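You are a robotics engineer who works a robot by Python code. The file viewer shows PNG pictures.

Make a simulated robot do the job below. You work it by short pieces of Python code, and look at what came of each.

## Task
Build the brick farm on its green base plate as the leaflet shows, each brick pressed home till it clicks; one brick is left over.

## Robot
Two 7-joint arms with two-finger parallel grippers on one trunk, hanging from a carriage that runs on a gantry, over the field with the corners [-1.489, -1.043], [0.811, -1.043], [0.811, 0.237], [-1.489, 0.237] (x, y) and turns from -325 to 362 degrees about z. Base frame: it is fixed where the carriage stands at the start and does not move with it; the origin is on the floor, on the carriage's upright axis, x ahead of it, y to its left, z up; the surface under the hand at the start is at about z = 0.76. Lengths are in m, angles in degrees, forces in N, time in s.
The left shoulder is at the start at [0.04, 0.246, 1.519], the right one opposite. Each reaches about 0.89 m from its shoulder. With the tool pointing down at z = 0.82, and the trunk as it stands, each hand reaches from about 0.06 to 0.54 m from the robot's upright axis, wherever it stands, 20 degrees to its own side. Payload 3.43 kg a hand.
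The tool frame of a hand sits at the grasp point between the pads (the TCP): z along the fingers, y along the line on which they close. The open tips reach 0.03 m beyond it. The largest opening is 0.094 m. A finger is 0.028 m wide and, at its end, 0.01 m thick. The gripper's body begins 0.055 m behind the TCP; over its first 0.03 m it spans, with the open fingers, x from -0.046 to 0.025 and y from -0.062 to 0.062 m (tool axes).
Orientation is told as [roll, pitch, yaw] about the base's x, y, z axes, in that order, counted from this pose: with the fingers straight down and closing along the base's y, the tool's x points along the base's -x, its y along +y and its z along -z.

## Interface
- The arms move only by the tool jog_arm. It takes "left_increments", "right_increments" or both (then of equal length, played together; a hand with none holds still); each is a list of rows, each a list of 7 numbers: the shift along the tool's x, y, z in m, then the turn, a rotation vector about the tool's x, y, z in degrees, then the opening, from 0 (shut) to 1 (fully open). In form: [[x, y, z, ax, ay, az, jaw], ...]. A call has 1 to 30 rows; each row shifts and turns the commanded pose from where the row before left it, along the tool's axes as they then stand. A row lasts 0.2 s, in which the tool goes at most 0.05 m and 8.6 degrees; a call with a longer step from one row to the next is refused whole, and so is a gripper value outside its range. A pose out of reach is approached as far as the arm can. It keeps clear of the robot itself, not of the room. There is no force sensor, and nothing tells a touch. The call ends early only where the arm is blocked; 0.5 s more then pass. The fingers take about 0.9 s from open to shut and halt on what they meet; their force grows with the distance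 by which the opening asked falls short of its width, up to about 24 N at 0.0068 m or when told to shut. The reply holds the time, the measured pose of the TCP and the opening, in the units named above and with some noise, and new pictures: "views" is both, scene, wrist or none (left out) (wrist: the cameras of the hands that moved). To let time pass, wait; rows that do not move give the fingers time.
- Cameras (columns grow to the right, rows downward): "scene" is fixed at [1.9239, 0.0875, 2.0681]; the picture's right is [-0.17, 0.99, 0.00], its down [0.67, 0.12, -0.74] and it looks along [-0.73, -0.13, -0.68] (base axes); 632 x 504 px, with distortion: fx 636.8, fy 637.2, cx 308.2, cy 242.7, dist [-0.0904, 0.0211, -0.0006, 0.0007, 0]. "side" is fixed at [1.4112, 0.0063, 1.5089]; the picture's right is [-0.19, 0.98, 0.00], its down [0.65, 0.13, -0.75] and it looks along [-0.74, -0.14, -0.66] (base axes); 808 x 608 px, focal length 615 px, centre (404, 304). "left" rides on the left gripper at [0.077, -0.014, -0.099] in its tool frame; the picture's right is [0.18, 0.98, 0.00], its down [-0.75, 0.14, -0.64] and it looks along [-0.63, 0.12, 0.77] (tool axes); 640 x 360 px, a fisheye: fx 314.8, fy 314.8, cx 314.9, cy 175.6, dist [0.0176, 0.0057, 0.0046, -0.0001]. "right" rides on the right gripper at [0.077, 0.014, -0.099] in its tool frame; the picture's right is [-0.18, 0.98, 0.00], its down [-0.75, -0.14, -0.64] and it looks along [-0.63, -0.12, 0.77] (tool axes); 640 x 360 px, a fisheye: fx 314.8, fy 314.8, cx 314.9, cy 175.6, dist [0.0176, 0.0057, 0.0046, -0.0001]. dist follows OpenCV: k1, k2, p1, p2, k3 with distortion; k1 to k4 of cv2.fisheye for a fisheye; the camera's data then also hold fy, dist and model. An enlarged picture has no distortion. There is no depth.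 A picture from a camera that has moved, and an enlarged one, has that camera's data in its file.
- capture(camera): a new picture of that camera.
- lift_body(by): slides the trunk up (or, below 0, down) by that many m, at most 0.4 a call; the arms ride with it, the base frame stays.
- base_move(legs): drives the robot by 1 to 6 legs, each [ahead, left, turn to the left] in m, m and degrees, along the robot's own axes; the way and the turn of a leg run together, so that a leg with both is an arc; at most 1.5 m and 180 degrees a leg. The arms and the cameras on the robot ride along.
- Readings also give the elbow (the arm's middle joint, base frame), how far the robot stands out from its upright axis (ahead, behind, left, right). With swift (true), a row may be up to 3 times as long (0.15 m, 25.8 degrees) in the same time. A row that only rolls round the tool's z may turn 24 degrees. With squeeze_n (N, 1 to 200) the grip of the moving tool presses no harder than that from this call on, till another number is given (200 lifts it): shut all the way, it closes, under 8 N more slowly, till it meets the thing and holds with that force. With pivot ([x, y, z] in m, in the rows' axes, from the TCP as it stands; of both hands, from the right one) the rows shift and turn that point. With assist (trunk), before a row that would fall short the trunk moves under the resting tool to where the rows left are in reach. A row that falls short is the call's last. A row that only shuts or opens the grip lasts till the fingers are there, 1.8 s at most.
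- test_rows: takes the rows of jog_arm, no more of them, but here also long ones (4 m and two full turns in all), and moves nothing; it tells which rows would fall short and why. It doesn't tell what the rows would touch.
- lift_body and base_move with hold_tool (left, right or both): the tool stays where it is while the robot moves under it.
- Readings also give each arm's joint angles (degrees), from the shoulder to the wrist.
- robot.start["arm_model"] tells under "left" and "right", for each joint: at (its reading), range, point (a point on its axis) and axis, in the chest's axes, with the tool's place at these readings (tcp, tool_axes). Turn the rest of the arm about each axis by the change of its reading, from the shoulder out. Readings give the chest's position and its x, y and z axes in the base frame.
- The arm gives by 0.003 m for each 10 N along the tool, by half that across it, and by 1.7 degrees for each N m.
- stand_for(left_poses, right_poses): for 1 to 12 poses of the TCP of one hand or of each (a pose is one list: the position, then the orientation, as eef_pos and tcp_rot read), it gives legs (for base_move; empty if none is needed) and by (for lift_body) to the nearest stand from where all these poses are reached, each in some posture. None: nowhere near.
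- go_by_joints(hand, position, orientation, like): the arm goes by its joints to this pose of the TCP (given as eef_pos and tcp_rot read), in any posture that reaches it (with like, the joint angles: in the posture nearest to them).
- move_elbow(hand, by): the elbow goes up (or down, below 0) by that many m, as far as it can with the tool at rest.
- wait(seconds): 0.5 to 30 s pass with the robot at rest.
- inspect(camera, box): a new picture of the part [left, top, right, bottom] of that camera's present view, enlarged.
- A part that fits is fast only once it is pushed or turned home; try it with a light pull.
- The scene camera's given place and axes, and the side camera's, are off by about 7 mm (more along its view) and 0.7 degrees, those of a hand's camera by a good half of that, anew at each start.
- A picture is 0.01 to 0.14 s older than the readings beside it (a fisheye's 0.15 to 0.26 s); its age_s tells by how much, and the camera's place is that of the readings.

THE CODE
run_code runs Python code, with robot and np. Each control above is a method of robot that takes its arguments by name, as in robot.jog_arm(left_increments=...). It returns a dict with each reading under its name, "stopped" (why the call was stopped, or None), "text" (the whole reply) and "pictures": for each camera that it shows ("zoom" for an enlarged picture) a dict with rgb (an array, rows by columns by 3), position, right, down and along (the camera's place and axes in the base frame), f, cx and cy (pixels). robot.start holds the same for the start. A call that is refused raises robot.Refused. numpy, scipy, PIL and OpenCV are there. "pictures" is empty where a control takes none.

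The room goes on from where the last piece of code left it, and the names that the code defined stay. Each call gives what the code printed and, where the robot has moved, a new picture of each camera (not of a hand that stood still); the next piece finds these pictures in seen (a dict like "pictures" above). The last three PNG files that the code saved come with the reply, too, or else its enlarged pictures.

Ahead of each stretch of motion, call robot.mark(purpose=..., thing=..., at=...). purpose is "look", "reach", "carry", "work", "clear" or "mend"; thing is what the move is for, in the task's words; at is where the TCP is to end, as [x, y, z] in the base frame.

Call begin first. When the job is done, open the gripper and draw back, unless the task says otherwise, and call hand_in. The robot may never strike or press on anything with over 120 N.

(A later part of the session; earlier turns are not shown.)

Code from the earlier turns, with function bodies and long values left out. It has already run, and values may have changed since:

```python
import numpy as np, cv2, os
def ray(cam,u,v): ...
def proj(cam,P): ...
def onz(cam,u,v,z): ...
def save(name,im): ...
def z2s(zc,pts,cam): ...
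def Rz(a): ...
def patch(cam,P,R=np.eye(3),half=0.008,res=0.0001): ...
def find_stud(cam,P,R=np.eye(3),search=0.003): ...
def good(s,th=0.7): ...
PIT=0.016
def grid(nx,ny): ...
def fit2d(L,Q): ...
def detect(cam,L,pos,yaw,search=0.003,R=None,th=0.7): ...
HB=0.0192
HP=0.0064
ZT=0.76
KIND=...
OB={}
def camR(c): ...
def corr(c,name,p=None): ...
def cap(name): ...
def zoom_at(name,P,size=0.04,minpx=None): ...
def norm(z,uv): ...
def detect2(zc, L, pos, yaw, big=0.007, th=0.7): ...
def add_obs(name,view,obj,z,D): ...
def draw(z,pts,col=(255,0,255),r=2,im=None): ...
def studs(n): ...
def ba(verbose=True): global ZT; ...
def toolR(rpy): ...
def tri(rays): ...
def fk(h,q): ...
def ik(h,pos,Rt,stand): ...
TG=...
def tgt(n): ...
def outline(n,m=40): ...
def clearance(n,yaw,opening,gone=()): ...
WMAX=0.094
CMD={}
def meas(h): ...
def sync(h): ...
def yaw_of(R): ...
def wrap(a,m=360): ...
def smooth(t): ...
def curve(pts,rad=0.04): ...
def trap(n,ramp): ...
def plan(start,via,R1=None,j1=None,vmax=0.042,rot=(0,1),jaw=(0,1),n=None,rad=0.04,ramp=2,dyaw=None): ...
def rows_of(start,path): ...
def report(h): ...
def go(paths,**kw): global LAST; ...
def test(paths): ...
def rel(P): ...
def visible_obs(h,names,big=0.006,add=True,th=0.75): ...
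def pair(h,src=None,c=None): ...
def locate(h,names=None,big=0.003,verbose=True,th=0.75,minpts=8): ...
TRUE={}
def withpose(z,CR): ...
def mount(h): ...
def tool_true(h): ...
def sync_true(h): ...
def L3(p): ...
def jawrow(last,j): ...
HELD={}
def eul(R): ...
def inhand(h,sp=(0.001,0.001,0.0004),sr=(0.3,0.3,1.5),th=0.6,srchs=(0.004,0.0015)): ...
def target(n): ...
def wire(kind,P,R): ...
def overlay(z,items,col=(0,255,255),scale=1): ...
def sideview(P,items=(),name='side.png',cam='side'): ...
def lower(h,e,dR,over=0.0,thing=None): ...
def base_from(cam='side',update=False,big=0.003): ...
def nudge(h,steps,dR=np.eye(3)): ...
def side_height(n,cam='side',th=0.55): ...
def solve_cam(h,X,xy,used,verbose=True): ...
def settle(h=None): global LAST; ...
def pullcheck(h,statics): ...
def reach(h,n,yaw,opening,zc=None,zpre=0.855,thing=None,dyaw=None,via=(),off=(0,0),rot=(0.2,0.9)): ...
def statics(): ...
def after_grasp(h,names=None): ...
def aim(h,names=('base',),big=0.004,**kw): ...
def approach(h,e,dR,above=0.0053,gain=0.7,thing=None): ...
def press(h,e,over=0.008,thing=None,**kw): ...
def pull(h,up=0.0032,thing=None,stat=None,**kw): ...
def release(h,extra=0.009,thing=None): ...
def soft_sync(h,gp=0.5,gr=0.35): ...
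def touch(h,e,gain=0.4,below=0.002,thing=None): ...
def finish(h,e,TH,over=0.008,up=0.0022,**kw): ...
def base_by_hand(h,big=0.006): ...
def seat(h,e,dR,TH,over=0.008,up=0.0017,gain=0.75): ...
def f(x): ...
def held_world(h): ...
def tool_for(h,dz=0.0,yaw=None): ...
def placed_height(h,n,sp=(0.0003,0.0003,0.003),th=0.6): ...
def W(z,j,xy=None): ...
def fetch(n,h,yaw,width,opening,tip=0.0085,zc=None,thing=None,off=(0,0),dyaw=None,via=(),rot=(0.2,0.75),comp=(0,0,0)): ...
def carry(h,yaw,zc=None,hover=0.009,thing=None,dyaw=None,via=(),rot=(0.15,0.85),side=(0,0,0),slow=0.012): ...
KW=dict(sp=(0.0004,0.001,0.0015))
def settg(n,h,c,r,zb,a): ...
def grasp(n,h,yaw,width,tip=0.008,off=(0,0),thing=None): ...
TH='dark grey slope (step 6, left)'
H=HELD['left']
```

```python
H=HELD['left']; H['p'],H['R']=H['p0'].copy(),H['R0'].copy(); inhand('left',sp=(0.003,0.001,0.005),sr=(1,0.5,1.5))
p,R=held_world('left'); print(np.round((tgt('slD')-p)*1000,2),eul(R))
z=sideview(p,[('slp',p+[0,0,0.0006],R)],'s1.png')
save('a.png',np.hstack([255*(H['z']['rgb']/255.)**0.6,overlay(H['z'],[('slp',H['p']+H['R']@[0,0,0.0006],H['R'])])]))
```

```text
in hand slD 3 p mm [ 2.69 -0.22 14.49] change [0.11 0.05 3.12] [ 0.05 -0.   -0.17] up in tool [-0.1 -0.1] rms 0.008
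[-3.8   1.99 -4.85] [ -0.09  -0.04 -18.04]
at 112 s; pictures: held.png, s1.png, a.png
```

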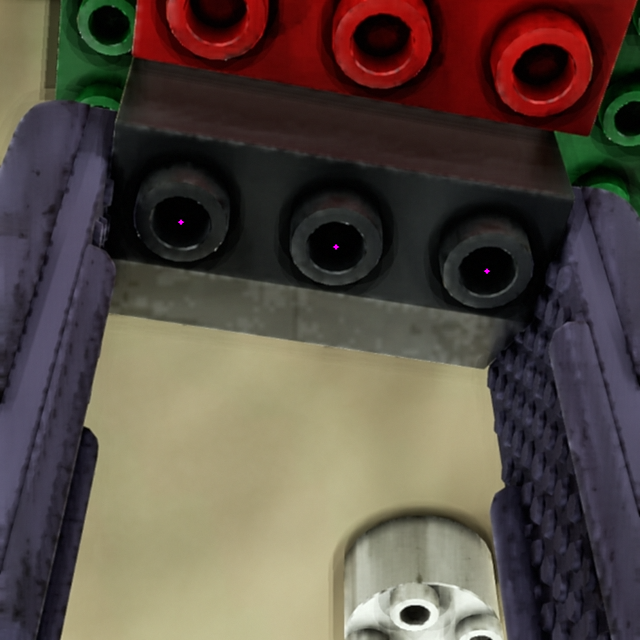

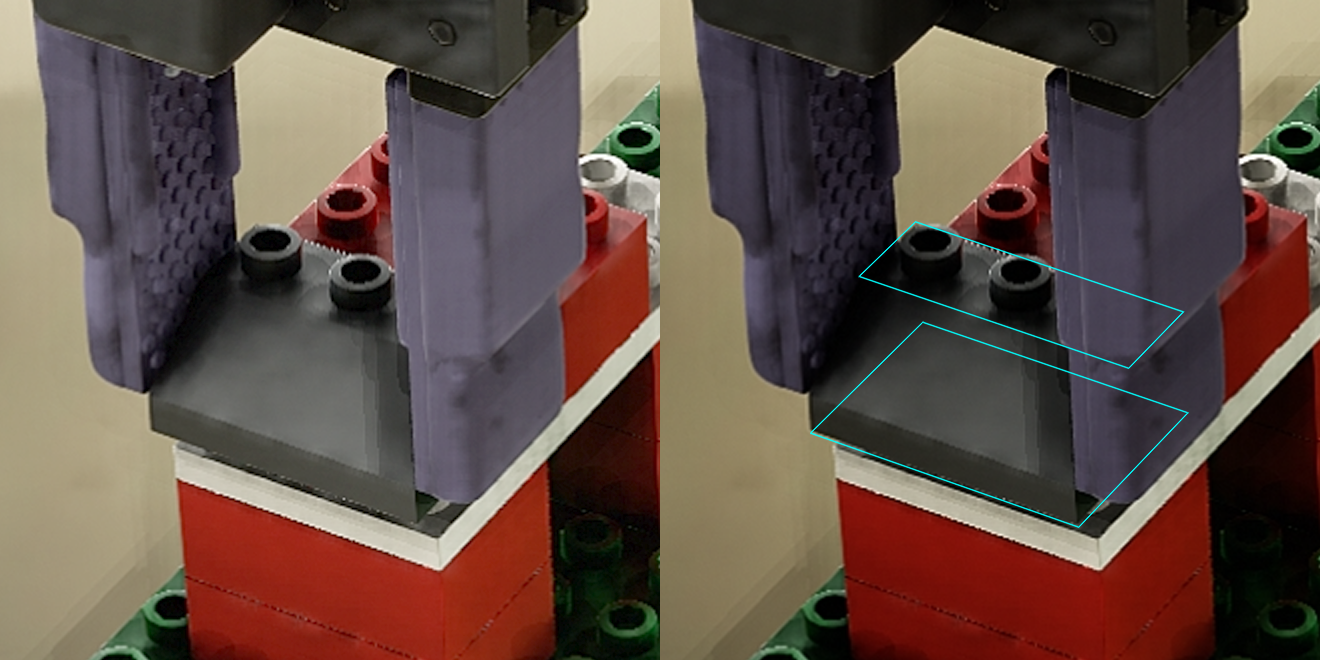

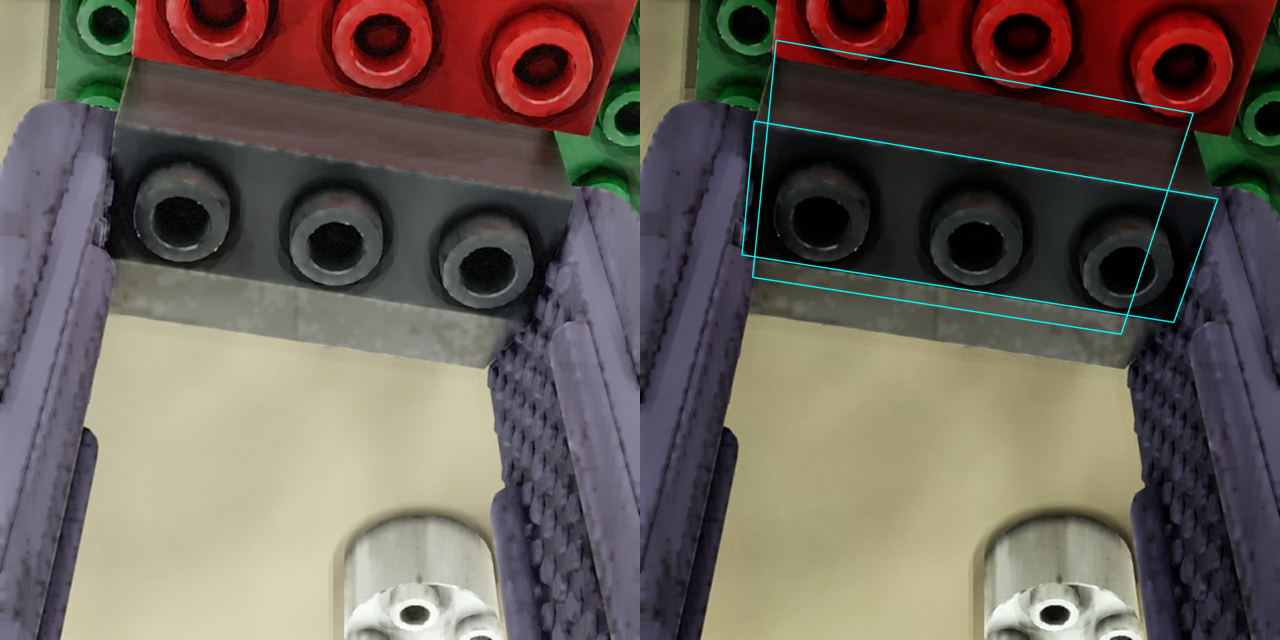

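```python
H['p0'],H['R0']=H['p'].copy(),H['R'].copy()
KW=dict(sp=(0.0005,0.001,0.003))
_aim=aim
def aim(h,**kw): return _aim(h,**{**KW,**kw})
e=tgt('slD')-held_world('left')[0]
e,dR=approach('left',e,np.eye(3),above=0.0056,gain=0.8,thing=TH)
```

```text
left t 112.7 pos [ 0.5492 -0.2432  0.8533] rot [-0.3, -0.3, -17.8] w 0.0469 meas-cmd mm [-0.1 -0.1 -1.4] deg [-0.18 -0.14 -0.  ] q [2.3, -5.4, -33.4, 78.8, 27.9, -82.7, 77.0]
left located {'base': 39} dropped 0 rms mm 0.041 shift [-1.51  0.66 -2.1 ] [0.11 0.04 0.02]
in hand slD 3 p mm [ 2.76 -0.22 14.4 ] change [ 0.06 -0.   -0.1 ] [-0.    0.    0.02] up in tool [-0.1 -0.1] rms 0.007
true-cmd [ 0.1   0.21 -0.83] | to go mm [-0.75 -0.39 -4.83] deg [ 0.14  0.01 -0.04]
commanded [-3.04  1.59  0.  ] got [-3.05  2.37 -0.02]
at 113 s; pictures: scene, left, side, held.png
```

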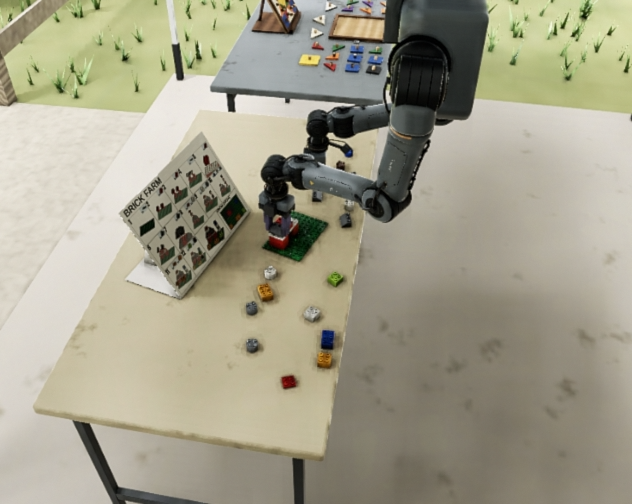

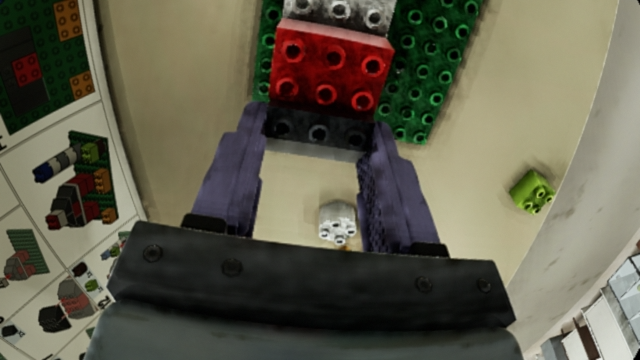

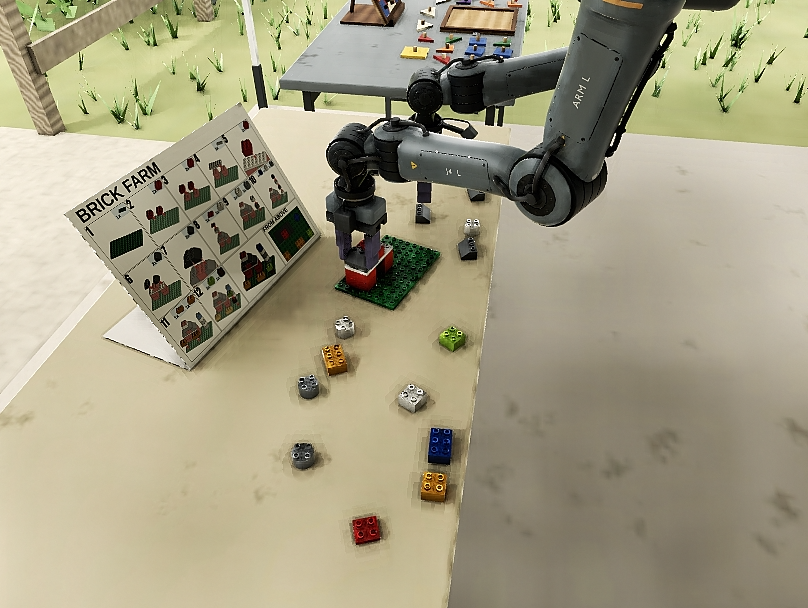

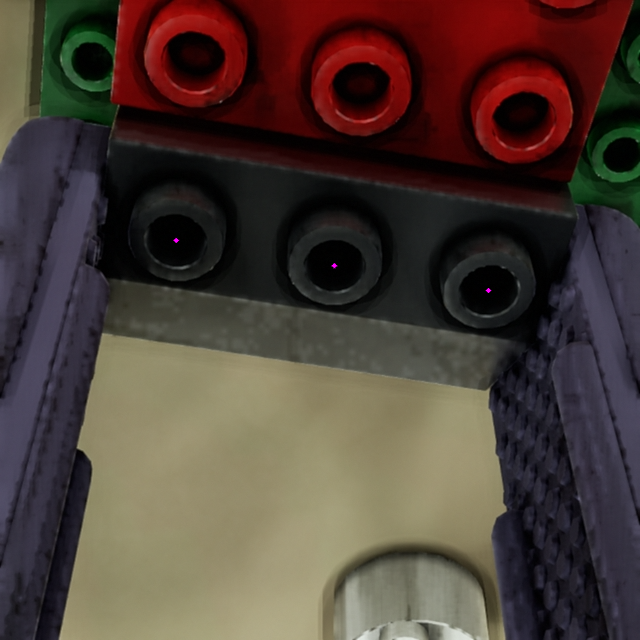

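```python
def finish(h,e,TH,over=0.008,up=0.0026,**kw):
    n=HELD[h]['n']; z0=HELD[h]['p'][2]; e,dR=press(h,e*[0,0,1],over=over,thing=TH,**kw)
    if abs(e[2])<0.0007:
        HELD[h]['seat'][2]-=max(0,z0-HELD[h]['p'][2]-0.0005)
        e2,dR=pull(h,up=up,thing=TH,**kw); print('gap change under pull mm',round((e[2]-e2[2])*1000,2)); return e2,dR
    print('NOT HOME'); return e,dR
e,dR=touch('left',e,gain=0.6,thing=TH)
if e[2]>-0.0036: e,dR=finish('left',e,TH)
```

```text
left t 113.8 pos [ 0.5483 -0.243   0.8523] rot [-0.3, -0.3, -17.8] w 0.0469 meas-cmd mm [-0.6  0.3 -0. ] deg [-0.18 -0.14 -0.  ] q [2.4, -5.6, -33.4, 78.4, 27.9, -82.4, 77.0]
left located {'base': 39} dropped 0 rms mm 0.049 shift [-0.66 -0.47 -0.41] [0.04 0.07 0.07]
in hand slD 3 p mm [ 2.76 -0.21 14.39] change [ 0.06  0.   -0.1 ] [0.   0.   0.01] up in tool [-0.1 -0.1] rms 0.008
true-cmd [-0.56  0.22  0.45] | to go mm [ 0.37 -0.18 -3.78] deg [ 0.13 -0.02 -0.04]
commanded [-0.45 -0.23 -2.33] got [-1.12 -0.21 -1.05]
at 114 s; pictures: scene, side, held.png
```

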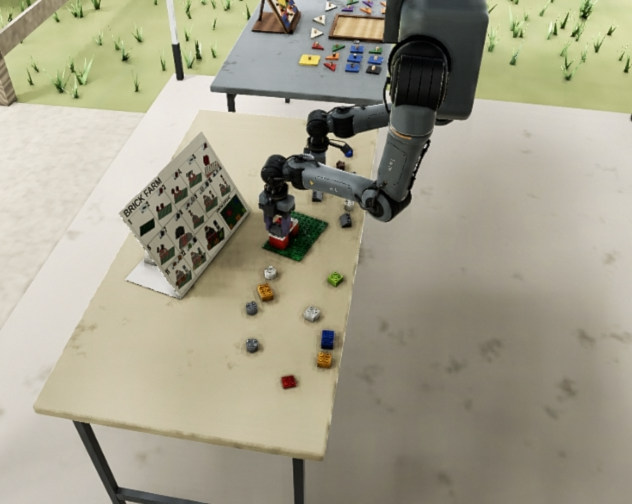

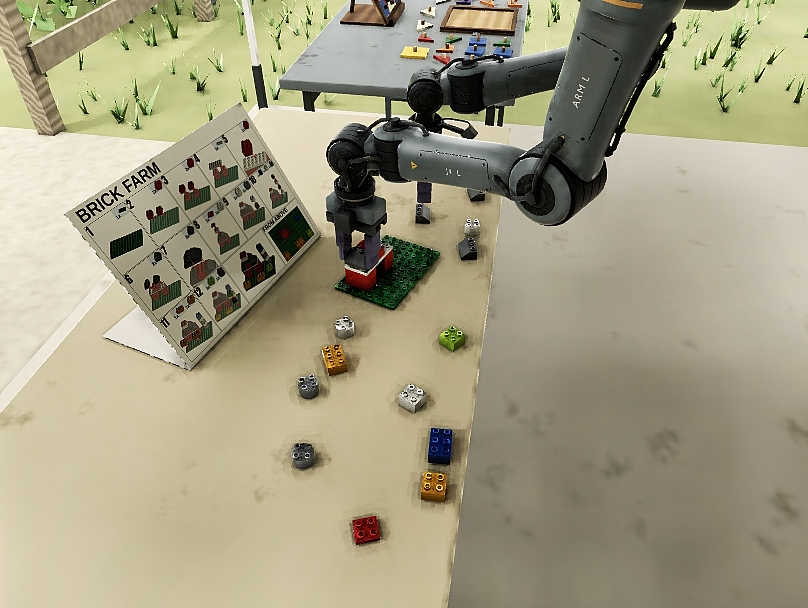

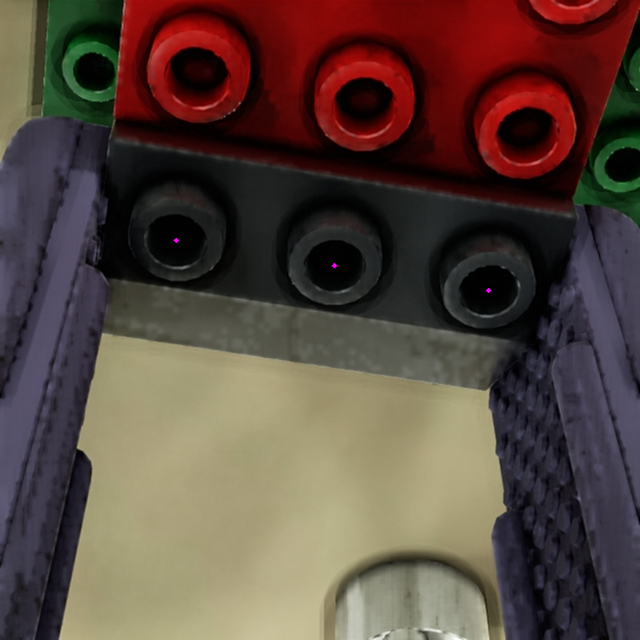

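```python
e,dR=finish('left',e,TH)
sideview(tgt('slD'),[],'s1.png')
```

```text
left t 115.4 pos [ 0.5487 -0.2453  0.8485] rot [0.0, 0.2, -18.0] w 0.0469 meas-cmd mm [-0.2 -2.   8. ] deg [ 0.25  0.25 -0.2 ] q [2.7, -6.3, -32.4, 77.1, 27.3, -81.8, 76.7]
left located {'base': 40} dropped 0 rms mm 0.047 shift [-1.55  0.33 -1.14] [-0.01 -0.01  0.1 ]
in hand slD 3 p mm [ 2.71 -0.2  14.12] change [ 0.02  0.02 -0.38] [0.01 0.   0.18] up in tool [-0.1 -0.1] rms 0.019
true-cmd [-0.44 -0.15  8.01] | to go mm [0.24 0.11 0.15] deg [-0.24 -0.19  0.14]
left t 116.9 pos [ 0.549  -0.2452  0.8495] rot [-0.3, -0.3, -17.8] w 0.0469 meas-cmd mm [ 0.1 -1.9 -1.6] deg [-0.18 -0.14 -0.  ] q [2.5, -5.6, -33.4, 78.1, 28.1, -82.2, 76.9]
left located {'base': 40} dropped 0 rms mm 0.046 shift [-0.95 -0.52 -2.89] [0.31 0.31 0.04]
in hand slD 3 p mm [ 2.67 -0.22 14.17] change [-0.02 -0.01 -0.32] [0.   0.   0.15] up in tool [-0.1 -0.1] rms 0.008
true-cmd [-0.46  0.06 -2.46] | to go mm [ 0.23 -0.04  0.07] deg [-0.11 -0.19  0.12]
left located {'base': 40} dropped 0 rms mm 0.046 shift [-0.96 -0.53 -2.9 ] [0.31 0.31 0.04]
left located {'whiteRB': 4, 'lime': 4} dropped 0 rms mm 0.013 shift [-1.47 -0.31 -0.5 ] [-0.07  0.03  0.05]
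tool true-cmd [-0.47 -0.38  0.42] plate under tool moved [-0.01 -0.43  2.88] tilt [-0.38 -0.29  0.01] corners up [3.19 2.65 1.45 1.99]
gap change under pull mm 0.08
at 117 s; pictures: scene, side, held.png, s1.png
```

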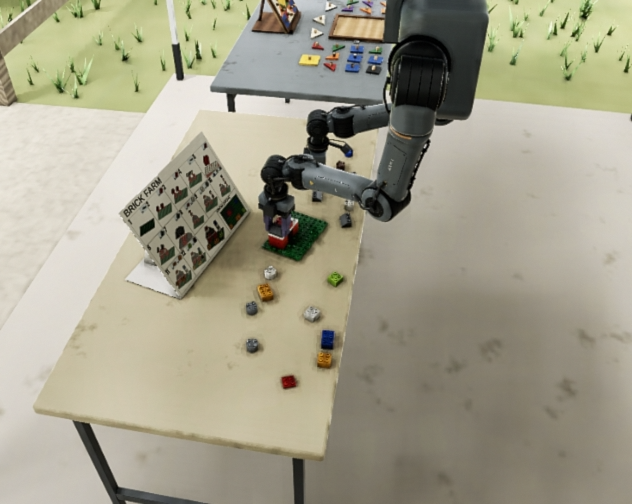

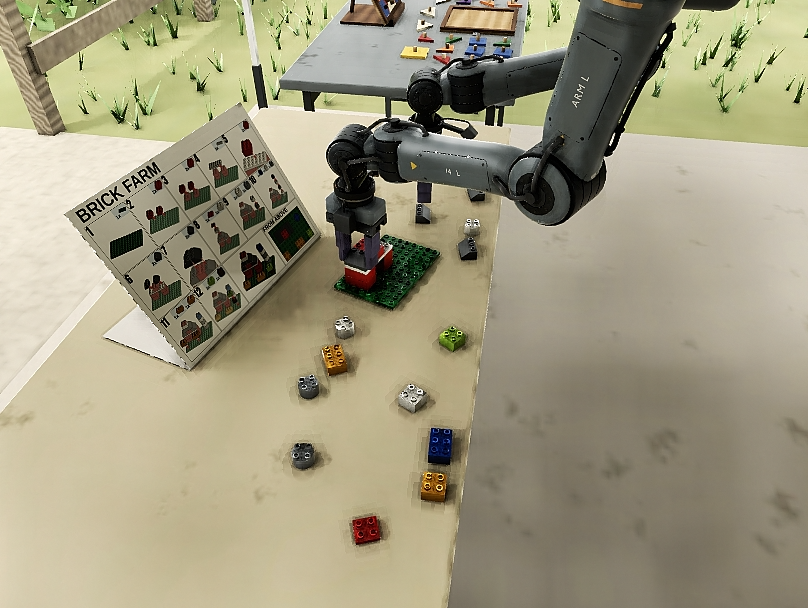

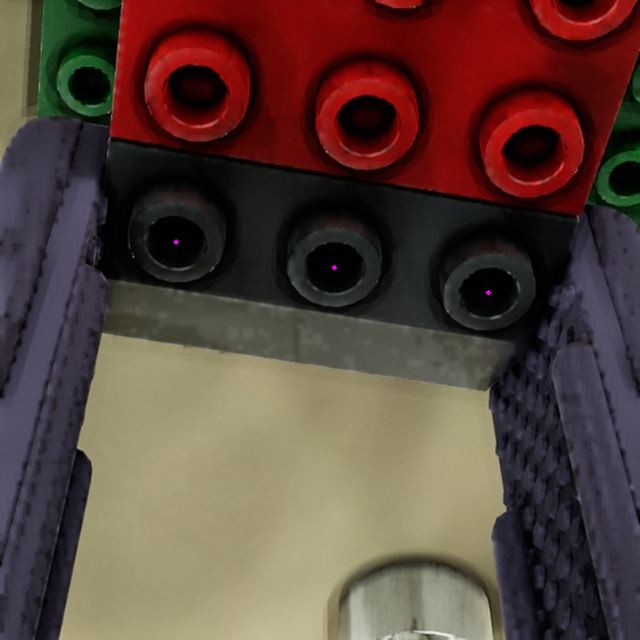

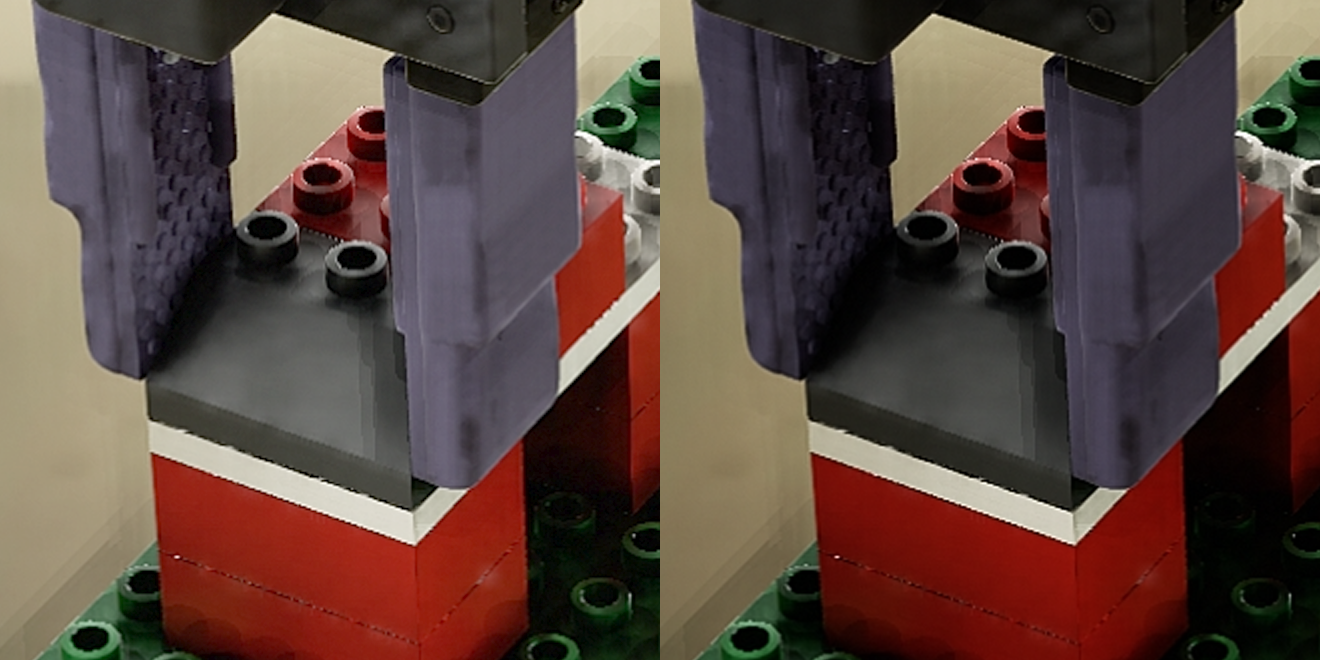

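```python
release('left',thing=TH); settle(); base_from(update=True,big=0.005)
reach('left','white22',OB['white22']['yaw']-90,0.046,thing='white 2x2 brick (step 8)')
TH='dark grey slope (step 6, right)'
locate('right',statics(),big=0.004); soft_sync('right',0.4,0.3)
grasp('slB','right',OB['slB']['yaw']-180,0.048,tip=0.0075,off=(0.0015,0),thing=TH); after_grasp('right')
carry('right',-18,hover=0.011,thing=TH,side=(-0.004,0,0)); settle(); e,dR=aim('right'); soft_sync('right',0.3,0.3)
```

```text
left t 118.2 pos [ 0.5495 -0.2427  0.8478] rot [-0.3, -0.3, -17.8] w 0.0567 meas-cmd mm [ 0.6  0.6 -0.9] deg [-0.18 -0.14 -0.  ] q [2.4, -5.8, -33.1, 77.6, 27.9, -81.7, 76.9]
base by side 57 moved mm [ 0.17 -0.51] deg 0.05 scale 1.0006 rms 0.1
11 rows every row is in reach yaw -17.8 -> -26.2
left t 121.4 pos [ 0.8089 -0.0995  0.8574] rot [0.0, -0.1, -26.3] w 0.0457 meas-cmd mm [ 2.9 -1.9  2.4] deg [-0.04 -0.09 -0.12] q [-27.8, -7.7, 9.6, 109.3, 13.5, -80.4, 37.2]
right located {'brownR': 4, 'slB': 3} dropped 0 rms mm 0.018 shift [-1.1   0.56 -0.2 ] [0.03 0.01 0.01]
right true-cmd mm [-0.01  0.96 -1.84] deg [0.06 0.06 0.09]
right t 123.4 pos [ 0.294  -0.1653  0.7941] rot [0.1, 0.2, -82.0] w 0.0464 meas-cmd mm [-0.2 -0.5 -3.4] deg [ 0.21 -0.07 -0.01] q [-17.4, 1.1, -5.1, 91.2, 1.5, -73.9, -3.3]
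right located {} dropped 0 rms mm None shift [0. 0. 0.] [0. 0. 0.]
true-cmd [ 0.78  0.91 -2.05] [ 0.12 -0.09  0.04]
in hand slB 3 p mm [-1.23  0.   11.84] change [1.09 0.93 0.1 ] [-0.02  0.01 -0.35] up in tool [0.09 0.08] rms 0.082
15 rows every row is in reach yaw -82.0 -> -18.4
right t 127.2 pos [ 0.4808 -0.2206  0.8585] rot [0.1, 0.2, -18.4] w 0.0464 meas-cmd mm [0.4 1.1 1.1] deg [ 0.05  0.1  -0.05] q [1.2, 1.1, -31.1, 84.5, -17.6, -84.9, -22.0]
right located {'base': 39} dropped 0 rms mm 0.04 shift [ 1.31 -0.31 -0.45] [0.08 0.16 0.03]
in hand slB 3 p mm [-1.69 -0.12 12.63] change [-0.47 -0.12  0.78] [-0.02  0.   -0.14] up in tool [0.09 0.06] rms 0.035
true-cmd [0.54 0.45 1.3 ] | to go mm [  2.86  -1.44 -11.51] deg [-0.03 -0.02 -0.12]
right true-cmd mm [0.54 0.45 1.3 ] deg [ 0.01  0.02 -0.02]
at 128 s; pictures: scene, right, left, side, held.png
```

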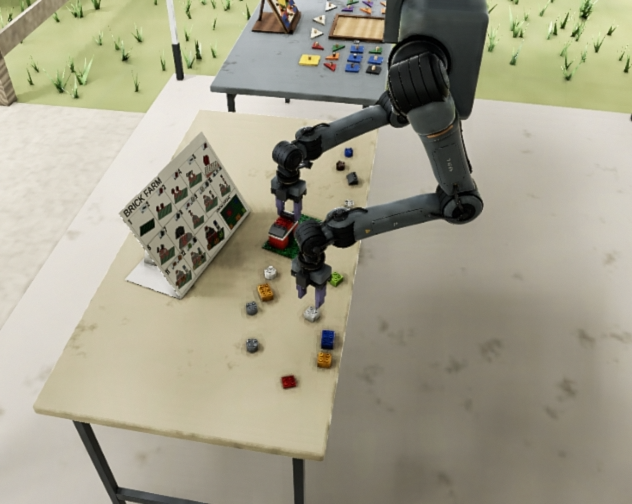

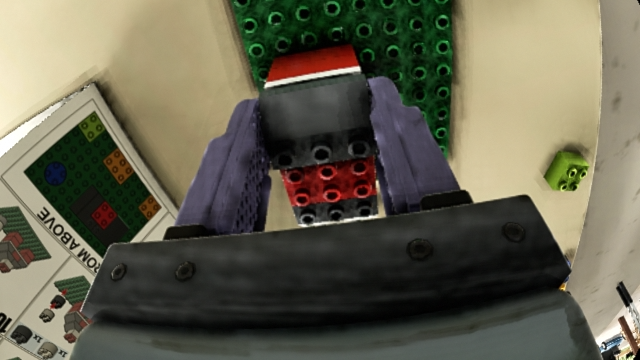

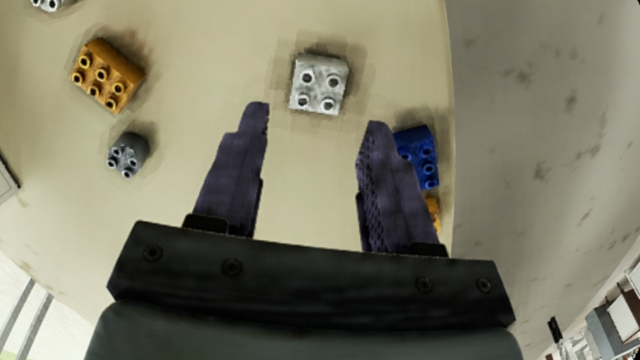

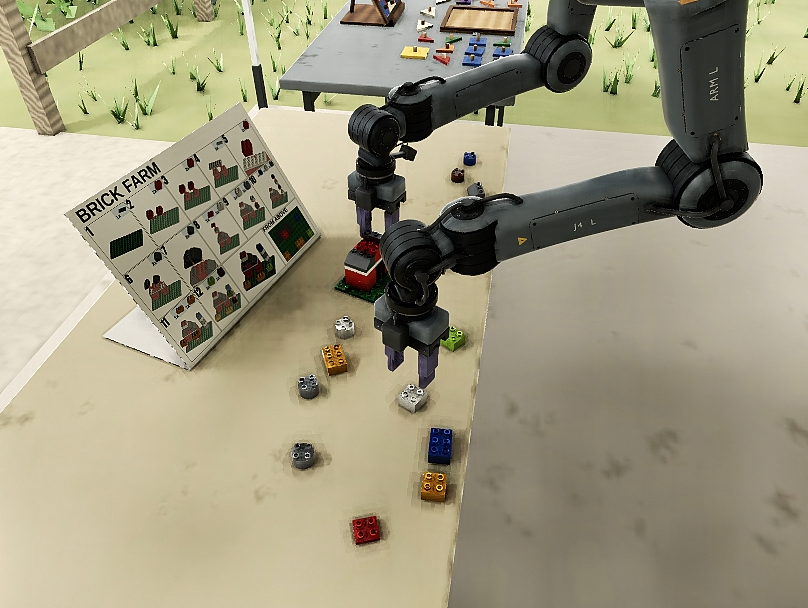

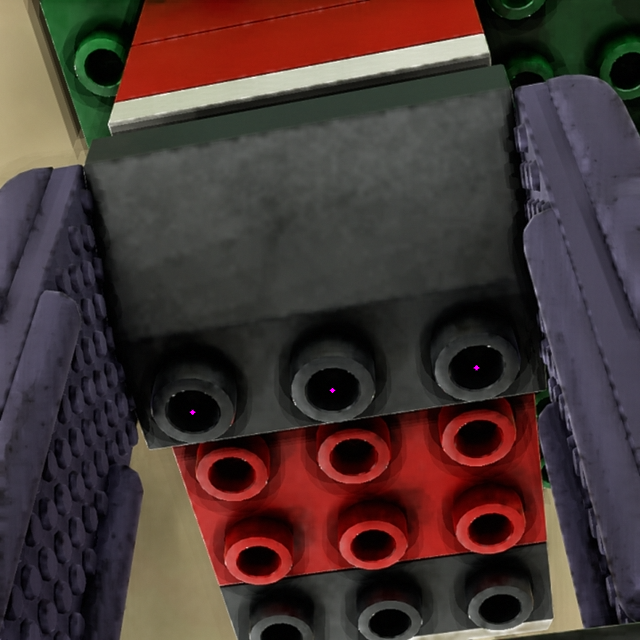

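```python
def stereo(h,cam='side'):
    H=HELD[h]; pt,Rt=tool_true(h); p=pt+Rt@H['p']; R=Rt@H['R']; L=KIND[OB[H['n']]['kind']]['L']; cap(cam)
    zs_=corr(zoom_at(cam,p,0.03),cam); D=detect(zs_,L,p,0,0.003,R=R,th=0.55); zh=withpose(H['z'],TRUE[h]); out=[]
    for d in D:
        s=find_stud(zh,p+R@d['l'],R,0.002)
        if good(s,0.55): X=tri([ray(zs_,*d['uv']),ray(zh,*s['uv'])]); out.append(Rt.T@(X-p-R@d['l']))
    print('stereo minus estimate, tool axes mm',np.round(np.array(out)*1000,2).tolist()); return out
H=HELD['right']; inhand('right',sp=(0.003,0.001,0.005),sr=(0.3,0.3,1.5)); stereo('right')
p,R=held_world('right'); print(np.round((tgt('slB')-p)*1000,2),eul(R))
save('a.png',overlay(H['z'],[('slp',H['p']+H['R']@[0,0,0.0006],H['R'])]))
```

```text
in hand slB 3 p mm [-1.83 -0.11 12.78] change [-0.13  0.    0.15] [0.01 0.   0.04] up in tool [0.09 0.07] rms 0.012
stereo minus estimate, tool axes mm [[0.22, 0.06, -0.26], [0.21, 0.01, -0.35]]
[  2.73  -1.4  -11.36] [-2.0000e-02 -3.0000e-02  1.6205e+02]
at 128 s; pictures: held.png, a.png
```

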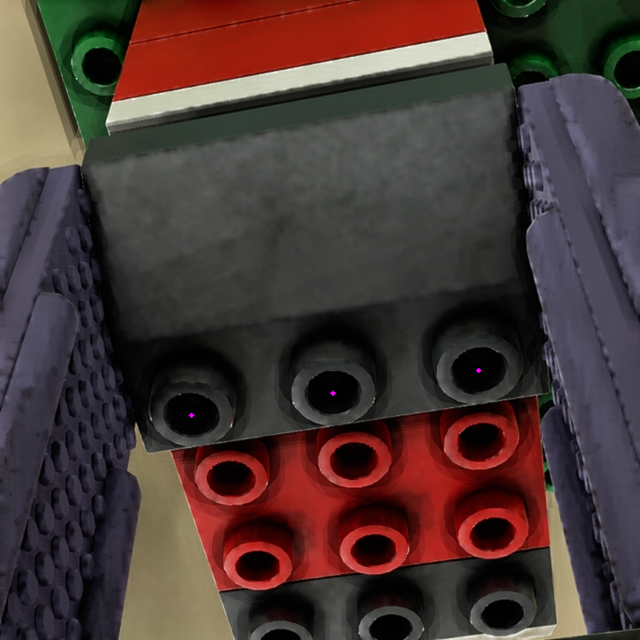

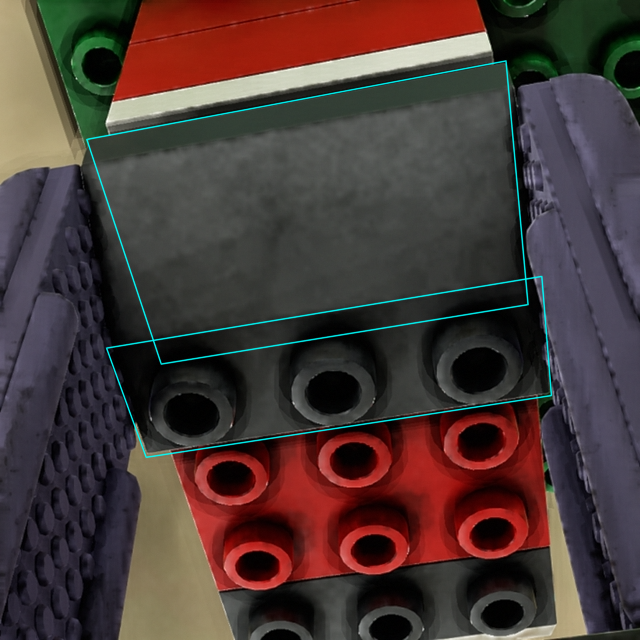

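```python
H['p0'],H['R0']=H['p'].copy(),H['R'].copy()
def seat(h,e,dR,TH,over=0.008,up=0.0021,gain=0.75,above=0.0056):
    e,dR=approach(h,e,dR,above=above,gain=gain,thing=TH)
    if np.hypot(*e[:2])>0.0012: print('too far aside'); return e,dR
    if np.hypot(*e[:2])>0.0005:
        e,dR=touch(h,e,gain=0.5,thing=TH)
        if e[2]<-0.0036 and np.hypot(*e[:2])>0.0006: print('NOT ENTERED'); return e,dR
    return finish(h,e,TH,over=over,up=up)
e=tgt('slB')-held_world('right')[0]
e,dR=seat('right',e,np.eye(3),TH,gain=0.8,above=0.006)
```

```text
right t 128.6 pos [ 0.4839 -0.2255  0.8522] rot [0.1, 0.2, -18.4] w 0.0464 meas-cmd mm [ 1.1 -2.8 -0.3] deg [ 0.05  0.09 -0.04] q [1.9, 0.9, -31.5, 82.8, -17.3, -83.8, -21.9]
right located {'base': 39} dropped 0 rms mm 0.04 shift [-0.36 -0.65  1.01] [0.09 0.13 0.05]
in hand slB 3 p mm [-1.82 -0.1  12.77] change [ 0.01  0.01 -0.01] [ 0.   -0.    0.01] up in tool [0.09 0.07] rms 0.01
true-cmd [ 0.11 -1.18  0.51] | to go mm [ 0.82  1.21 -5.61] deg [-0.03 -0.03 -0.09]
commanded [ 2.19 -1.12 -5.36] got [ 1.91 -2.61 -5.75]
too far aside
at 129 s; pictures: scene, right, side, held.png
```

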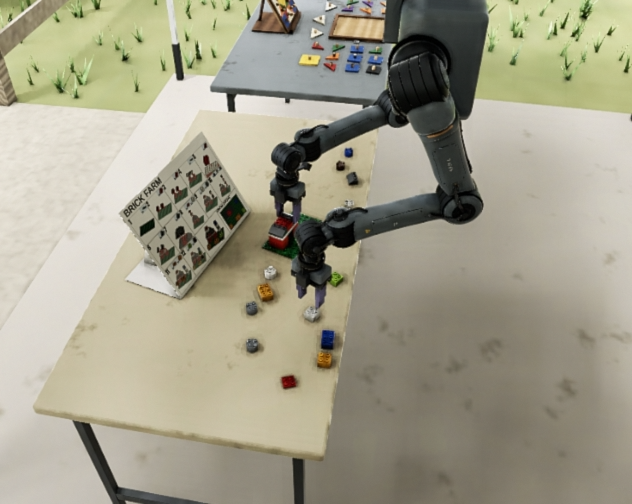

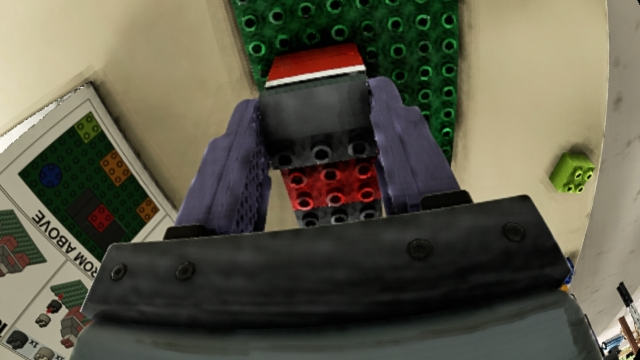

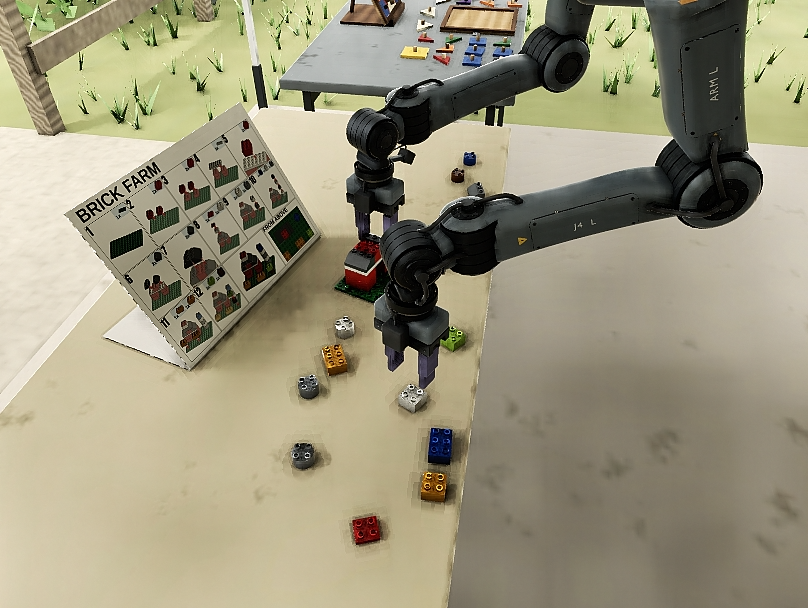

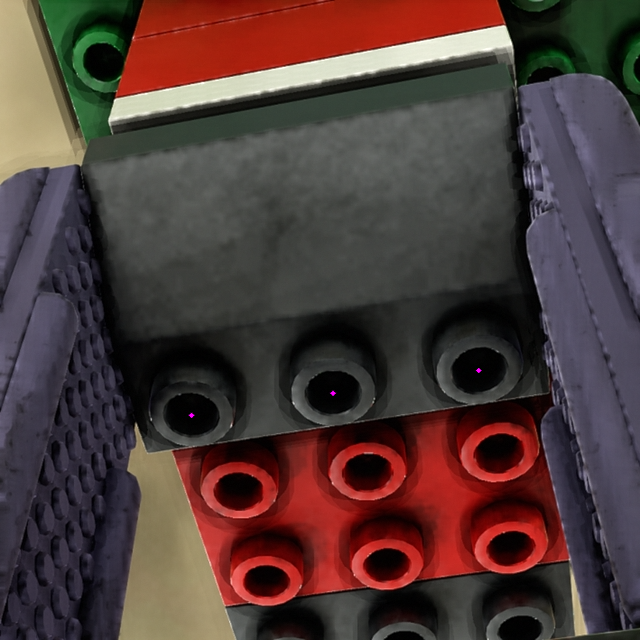

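```python
e,dR=touch('right',e,gain=0.6,below=0.001,thing=TH)
if e[2]>-0.0036 or np.hypot(*e[:2])<0.0006: e,dR=finish('right',e,TH,up=0.0021)
```

```text
right t 129.8 pos [ 0.4843 -0.2235  0.8509] rot [0.1, 0.2, -18.4] w 0.0464 meas-cmd mm [ 1.1 -1.5  0.6] deg [ 0.05  0.09 -0.04] q [2.0, 0.9, -31.8, 82.5, -17.2, -83.6, -21.7]
right located {'base': 40} dropped 0 rms mm 0.039 shift [ 1.14 -0.44 -0.49] [0.04 0.11 0.05]
in hand slB 3 p mm [-1.83 -0.11 12.78] change [-0.    0.01  0.  ] [ 0.   -0.    0.01] up in tool [0.09 0.07] rms 0.011
true-cmd [ 0.49 -0.78  0.91] | to go mm [-0.05  0.07 -3.89] deg [-0.12 -0.07 -0.13]
commanded [ 0.49  0.73 -2.11] got [ 0.87  1.14 -1.73]
right t 131.4 pos [ 0.4835 -0.2253  0.8453] rot [0.1, 0.1, -18.3] w 0.0464 meas-cmd mm [ 0.3 -3.3  6.8] deg [ 0.01 -0.    0.06] q [2.5, 0.8, -32.1, 81.3, -17.1, -82.7, -21.7]
right located {'base': 39} dropped 0 rms mm 0.036 shift [ 0.79  0.93 -1.33] [0.01 0.06 0.04]
in hand slB 3 p mm [-1.79 -0.08 12.44] change [ 0.03  0.03 -0.33] [-0.   -0.    0.07] up in tool [0.09 0.07] rms 0.014
true-cmd [ 0.5  -0.92  8.73] | to go mm [-0.05  0.17 -0.16] deg [-0.12  0.   -0.15]
right t 132.9 pos [ 0.4836 -0.223   0.8459] rot [0.1, 0.2, -18.4] w 0.0464 meas-cmd mm [ 0.4 -1.  -2.7] deg [ 0.05  0.09 -0.04] q [2.2, 1.0, -32.0, 81.8, -17.1, -82.9, -21.6]
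right located {'base': 39} dropped 0 rms mm 0.043 shift [ 1.2  -0.36  0.28] [0.01 0.13 0.26]
in hand slB 3 p mm [-1.81 -0.09 12.46] change [ 0.02  0.02 -0.32] [ 0.   -0.    0.07] up in tool [0.09 0.07] rms 0.019
true-cmd [ 0.58 -0.78 -1.27] | to go mm [-0.13  0.06 -0.24] deg [-0.04 -0.07 -0.14]
right located {'base': 39} dropped 0 rms mm 0.043 shift [ 1.2  -0.37  0.28] [0.01 0.13 0.26]
right located {'lime': 4} dropped 0 rms mm 0.018 shift [ 0.55  0.27 -0.03] [-0.02 -0.01  0.03]
tool true-cmd [ 0.03 -0.44 -1.42] plate under tool moved [-0.55  0.35 -0.14] tilt [-0.03 -0.14 -0.23] corners up [ 0.07  0.1  -0.34 -0.37]
gap change under pull mm 0.08
at 133 s; pictures: scene, right, side, held.png
```

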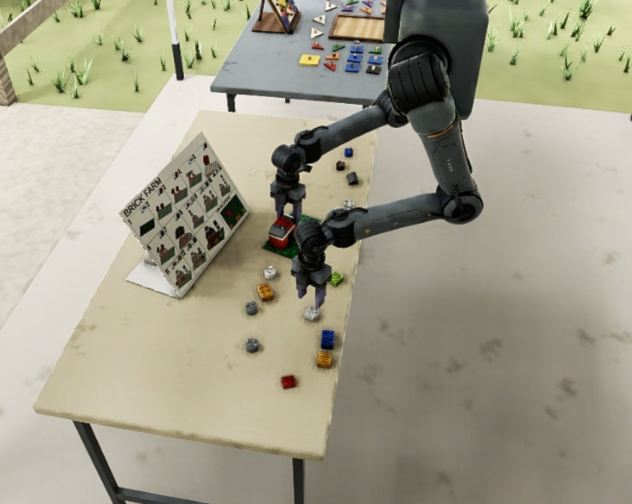

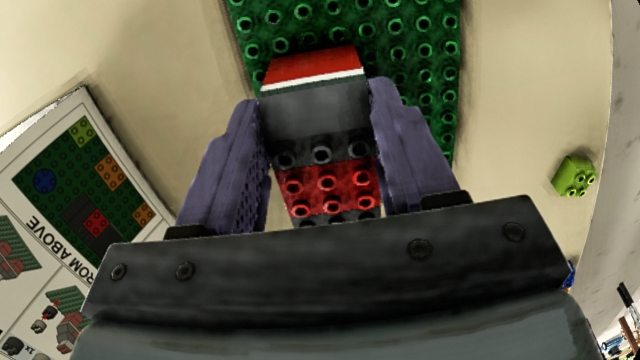

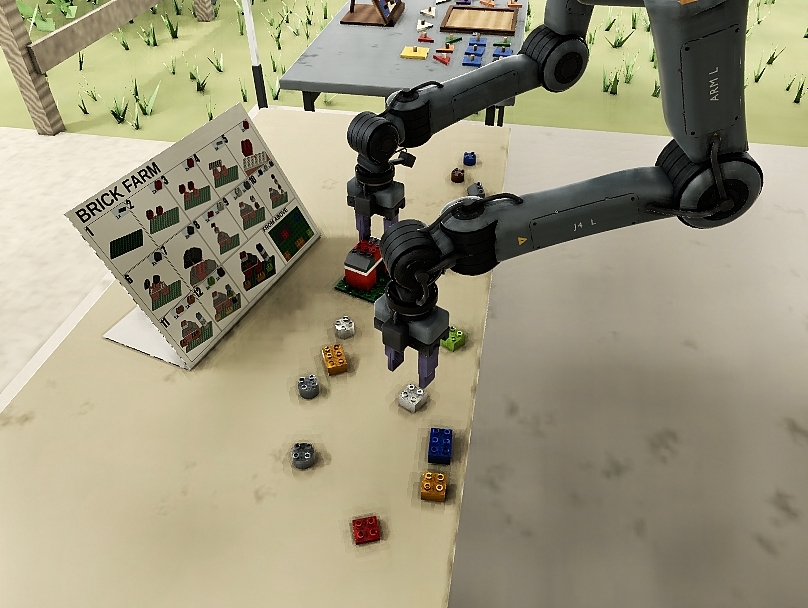

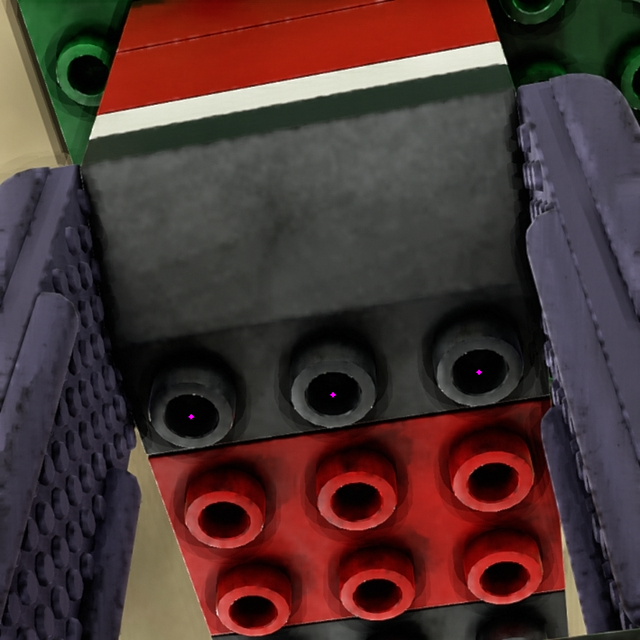

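```python
def pullcheck(h,statics):
    Cb,Rb=TRUE[h]; pb,Rtb=tool_true(h)
    locate(h,statics,big=0.004); Cs,Rs=TRUE[h]; ps,Rts=tool_true(h)
    M=Rs@Rb.T; o=OB['base']; corners=o['pos']+np.array([[88,-56,0],[88,56,0],[-88,56,0],[-88,-56,0]])/1000@Rz(o['yaw']).T
    print('tool true-cmd',np.round((ps-CMD[h]['p'])*1000,2),'plate under tool moved',np.round((ps-pb)*1000,2),'corners up',np.round(((corners-Cb)@M.T+Cs-corners)[:,2]*1000,2))
    TRUE[h]=(Cb,Rb); HELD[h]['lift']=(ps-pb)[2]; return (ps-pb)[2]
nudge('right',[[0,0,1.7]]); settle(); e,dR=aim('right'); lift=pullcheck('right',statics())
if lift>0.0006 and abs(e[2])<0.0005:
    release('right',thing=TH); TH='dark grey slope (step 7, left)'
    print(clearance('slA',OB['slA']['yaw'],0.062))
    fetch('slA','right',OB['slA']['yaw'],0.048,0.062,tip=0.008,off=(0.001,0),zc=0.905,thing=TH); after_grasp('right')
```

```text
right t 134.0 pos [ 0.4836 -0.2237  0.8482] rot [0.1, 0.2, -18.4] w 0.0464 meas-cmd mm [ 0.4 -1.7 -2.1] deg [ 0.05  0.09 -0.04] q [2.1, 1.1, -31.9, 82.2, -17.2, -83.2, -21.7]
right located {'base': 39} dropped 0 rms mm 0.043 shift [ 2.96 -0.5  -0.62] [0.01 0.11 0.15]
in hand slB 3 p mm [-1.83 -0.09 12.49] change [-0.01  0.02 -0.28] [-0.   -0.    0.08] up in tool [0.09 0.07] rms 0.017
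true-cmd [ 0.57 -0.81 -3.  ] | to go mm [-0.15  0.09 -0.17] deg [-0.09 -0.06 -0.15]
right located {'lime': 4} dropped 0 rms mm 0.021 shift [ 1.68 -0.21  0.35] [-0.02 -0.02 -0.  ]
tool true-cmd [-0.59 -0.73 -1.88] plate under tool moved [-1.16  0.08  1.13] corners up [1.32 1.35 0.94 0.92]
right t 135.3 pos [ 0.4823 -0.2232  0.8459] rot [0.1, 0.2, -18.4] w 0.0566 meas-cmd mm [-0.9 -1.2 -0.8] deg [ 0.05  0.09 -0.04] q [2.2, 1.1, -32.1, 81.5, -17.0, -82.7, -21.6]
(np.float64(19.7), 'brownR')
18 rows every row is in reach yaw -18.4 -> -73.6
right t 140.1 pos [ 0.1866 -0.0643  0.7964] rot [0.3, -0.2, -73.8] w 0.0468 meas-cmd mm [ 2.4 -0.9 -1.6] deg [-0.11 -0.34 -0.19] q [-30.7, -4.0, 19.2, 99.7, -18.5, -68.5, -16.5]
right located {'blueR': 4, 'brownR': 2, 'whiteRA': 3} dropped 0 rms mm 0.022 shift [-0.81 -0.53  0.97] [0.03 0.01 0.06]
true-cmd [ 1.28 -0.23 -0.5 ] [-0.13 -0.3  -0.18]
in hand slA 3 p mm [ 1.36 -0.12 13.84] change [-0.27  1.11  0.05] [-0.01 -0.01  0.56] up in tool [-0.21  0.24] rms 0.051
at 141 s; pictures: scene, right, side, held.png
```

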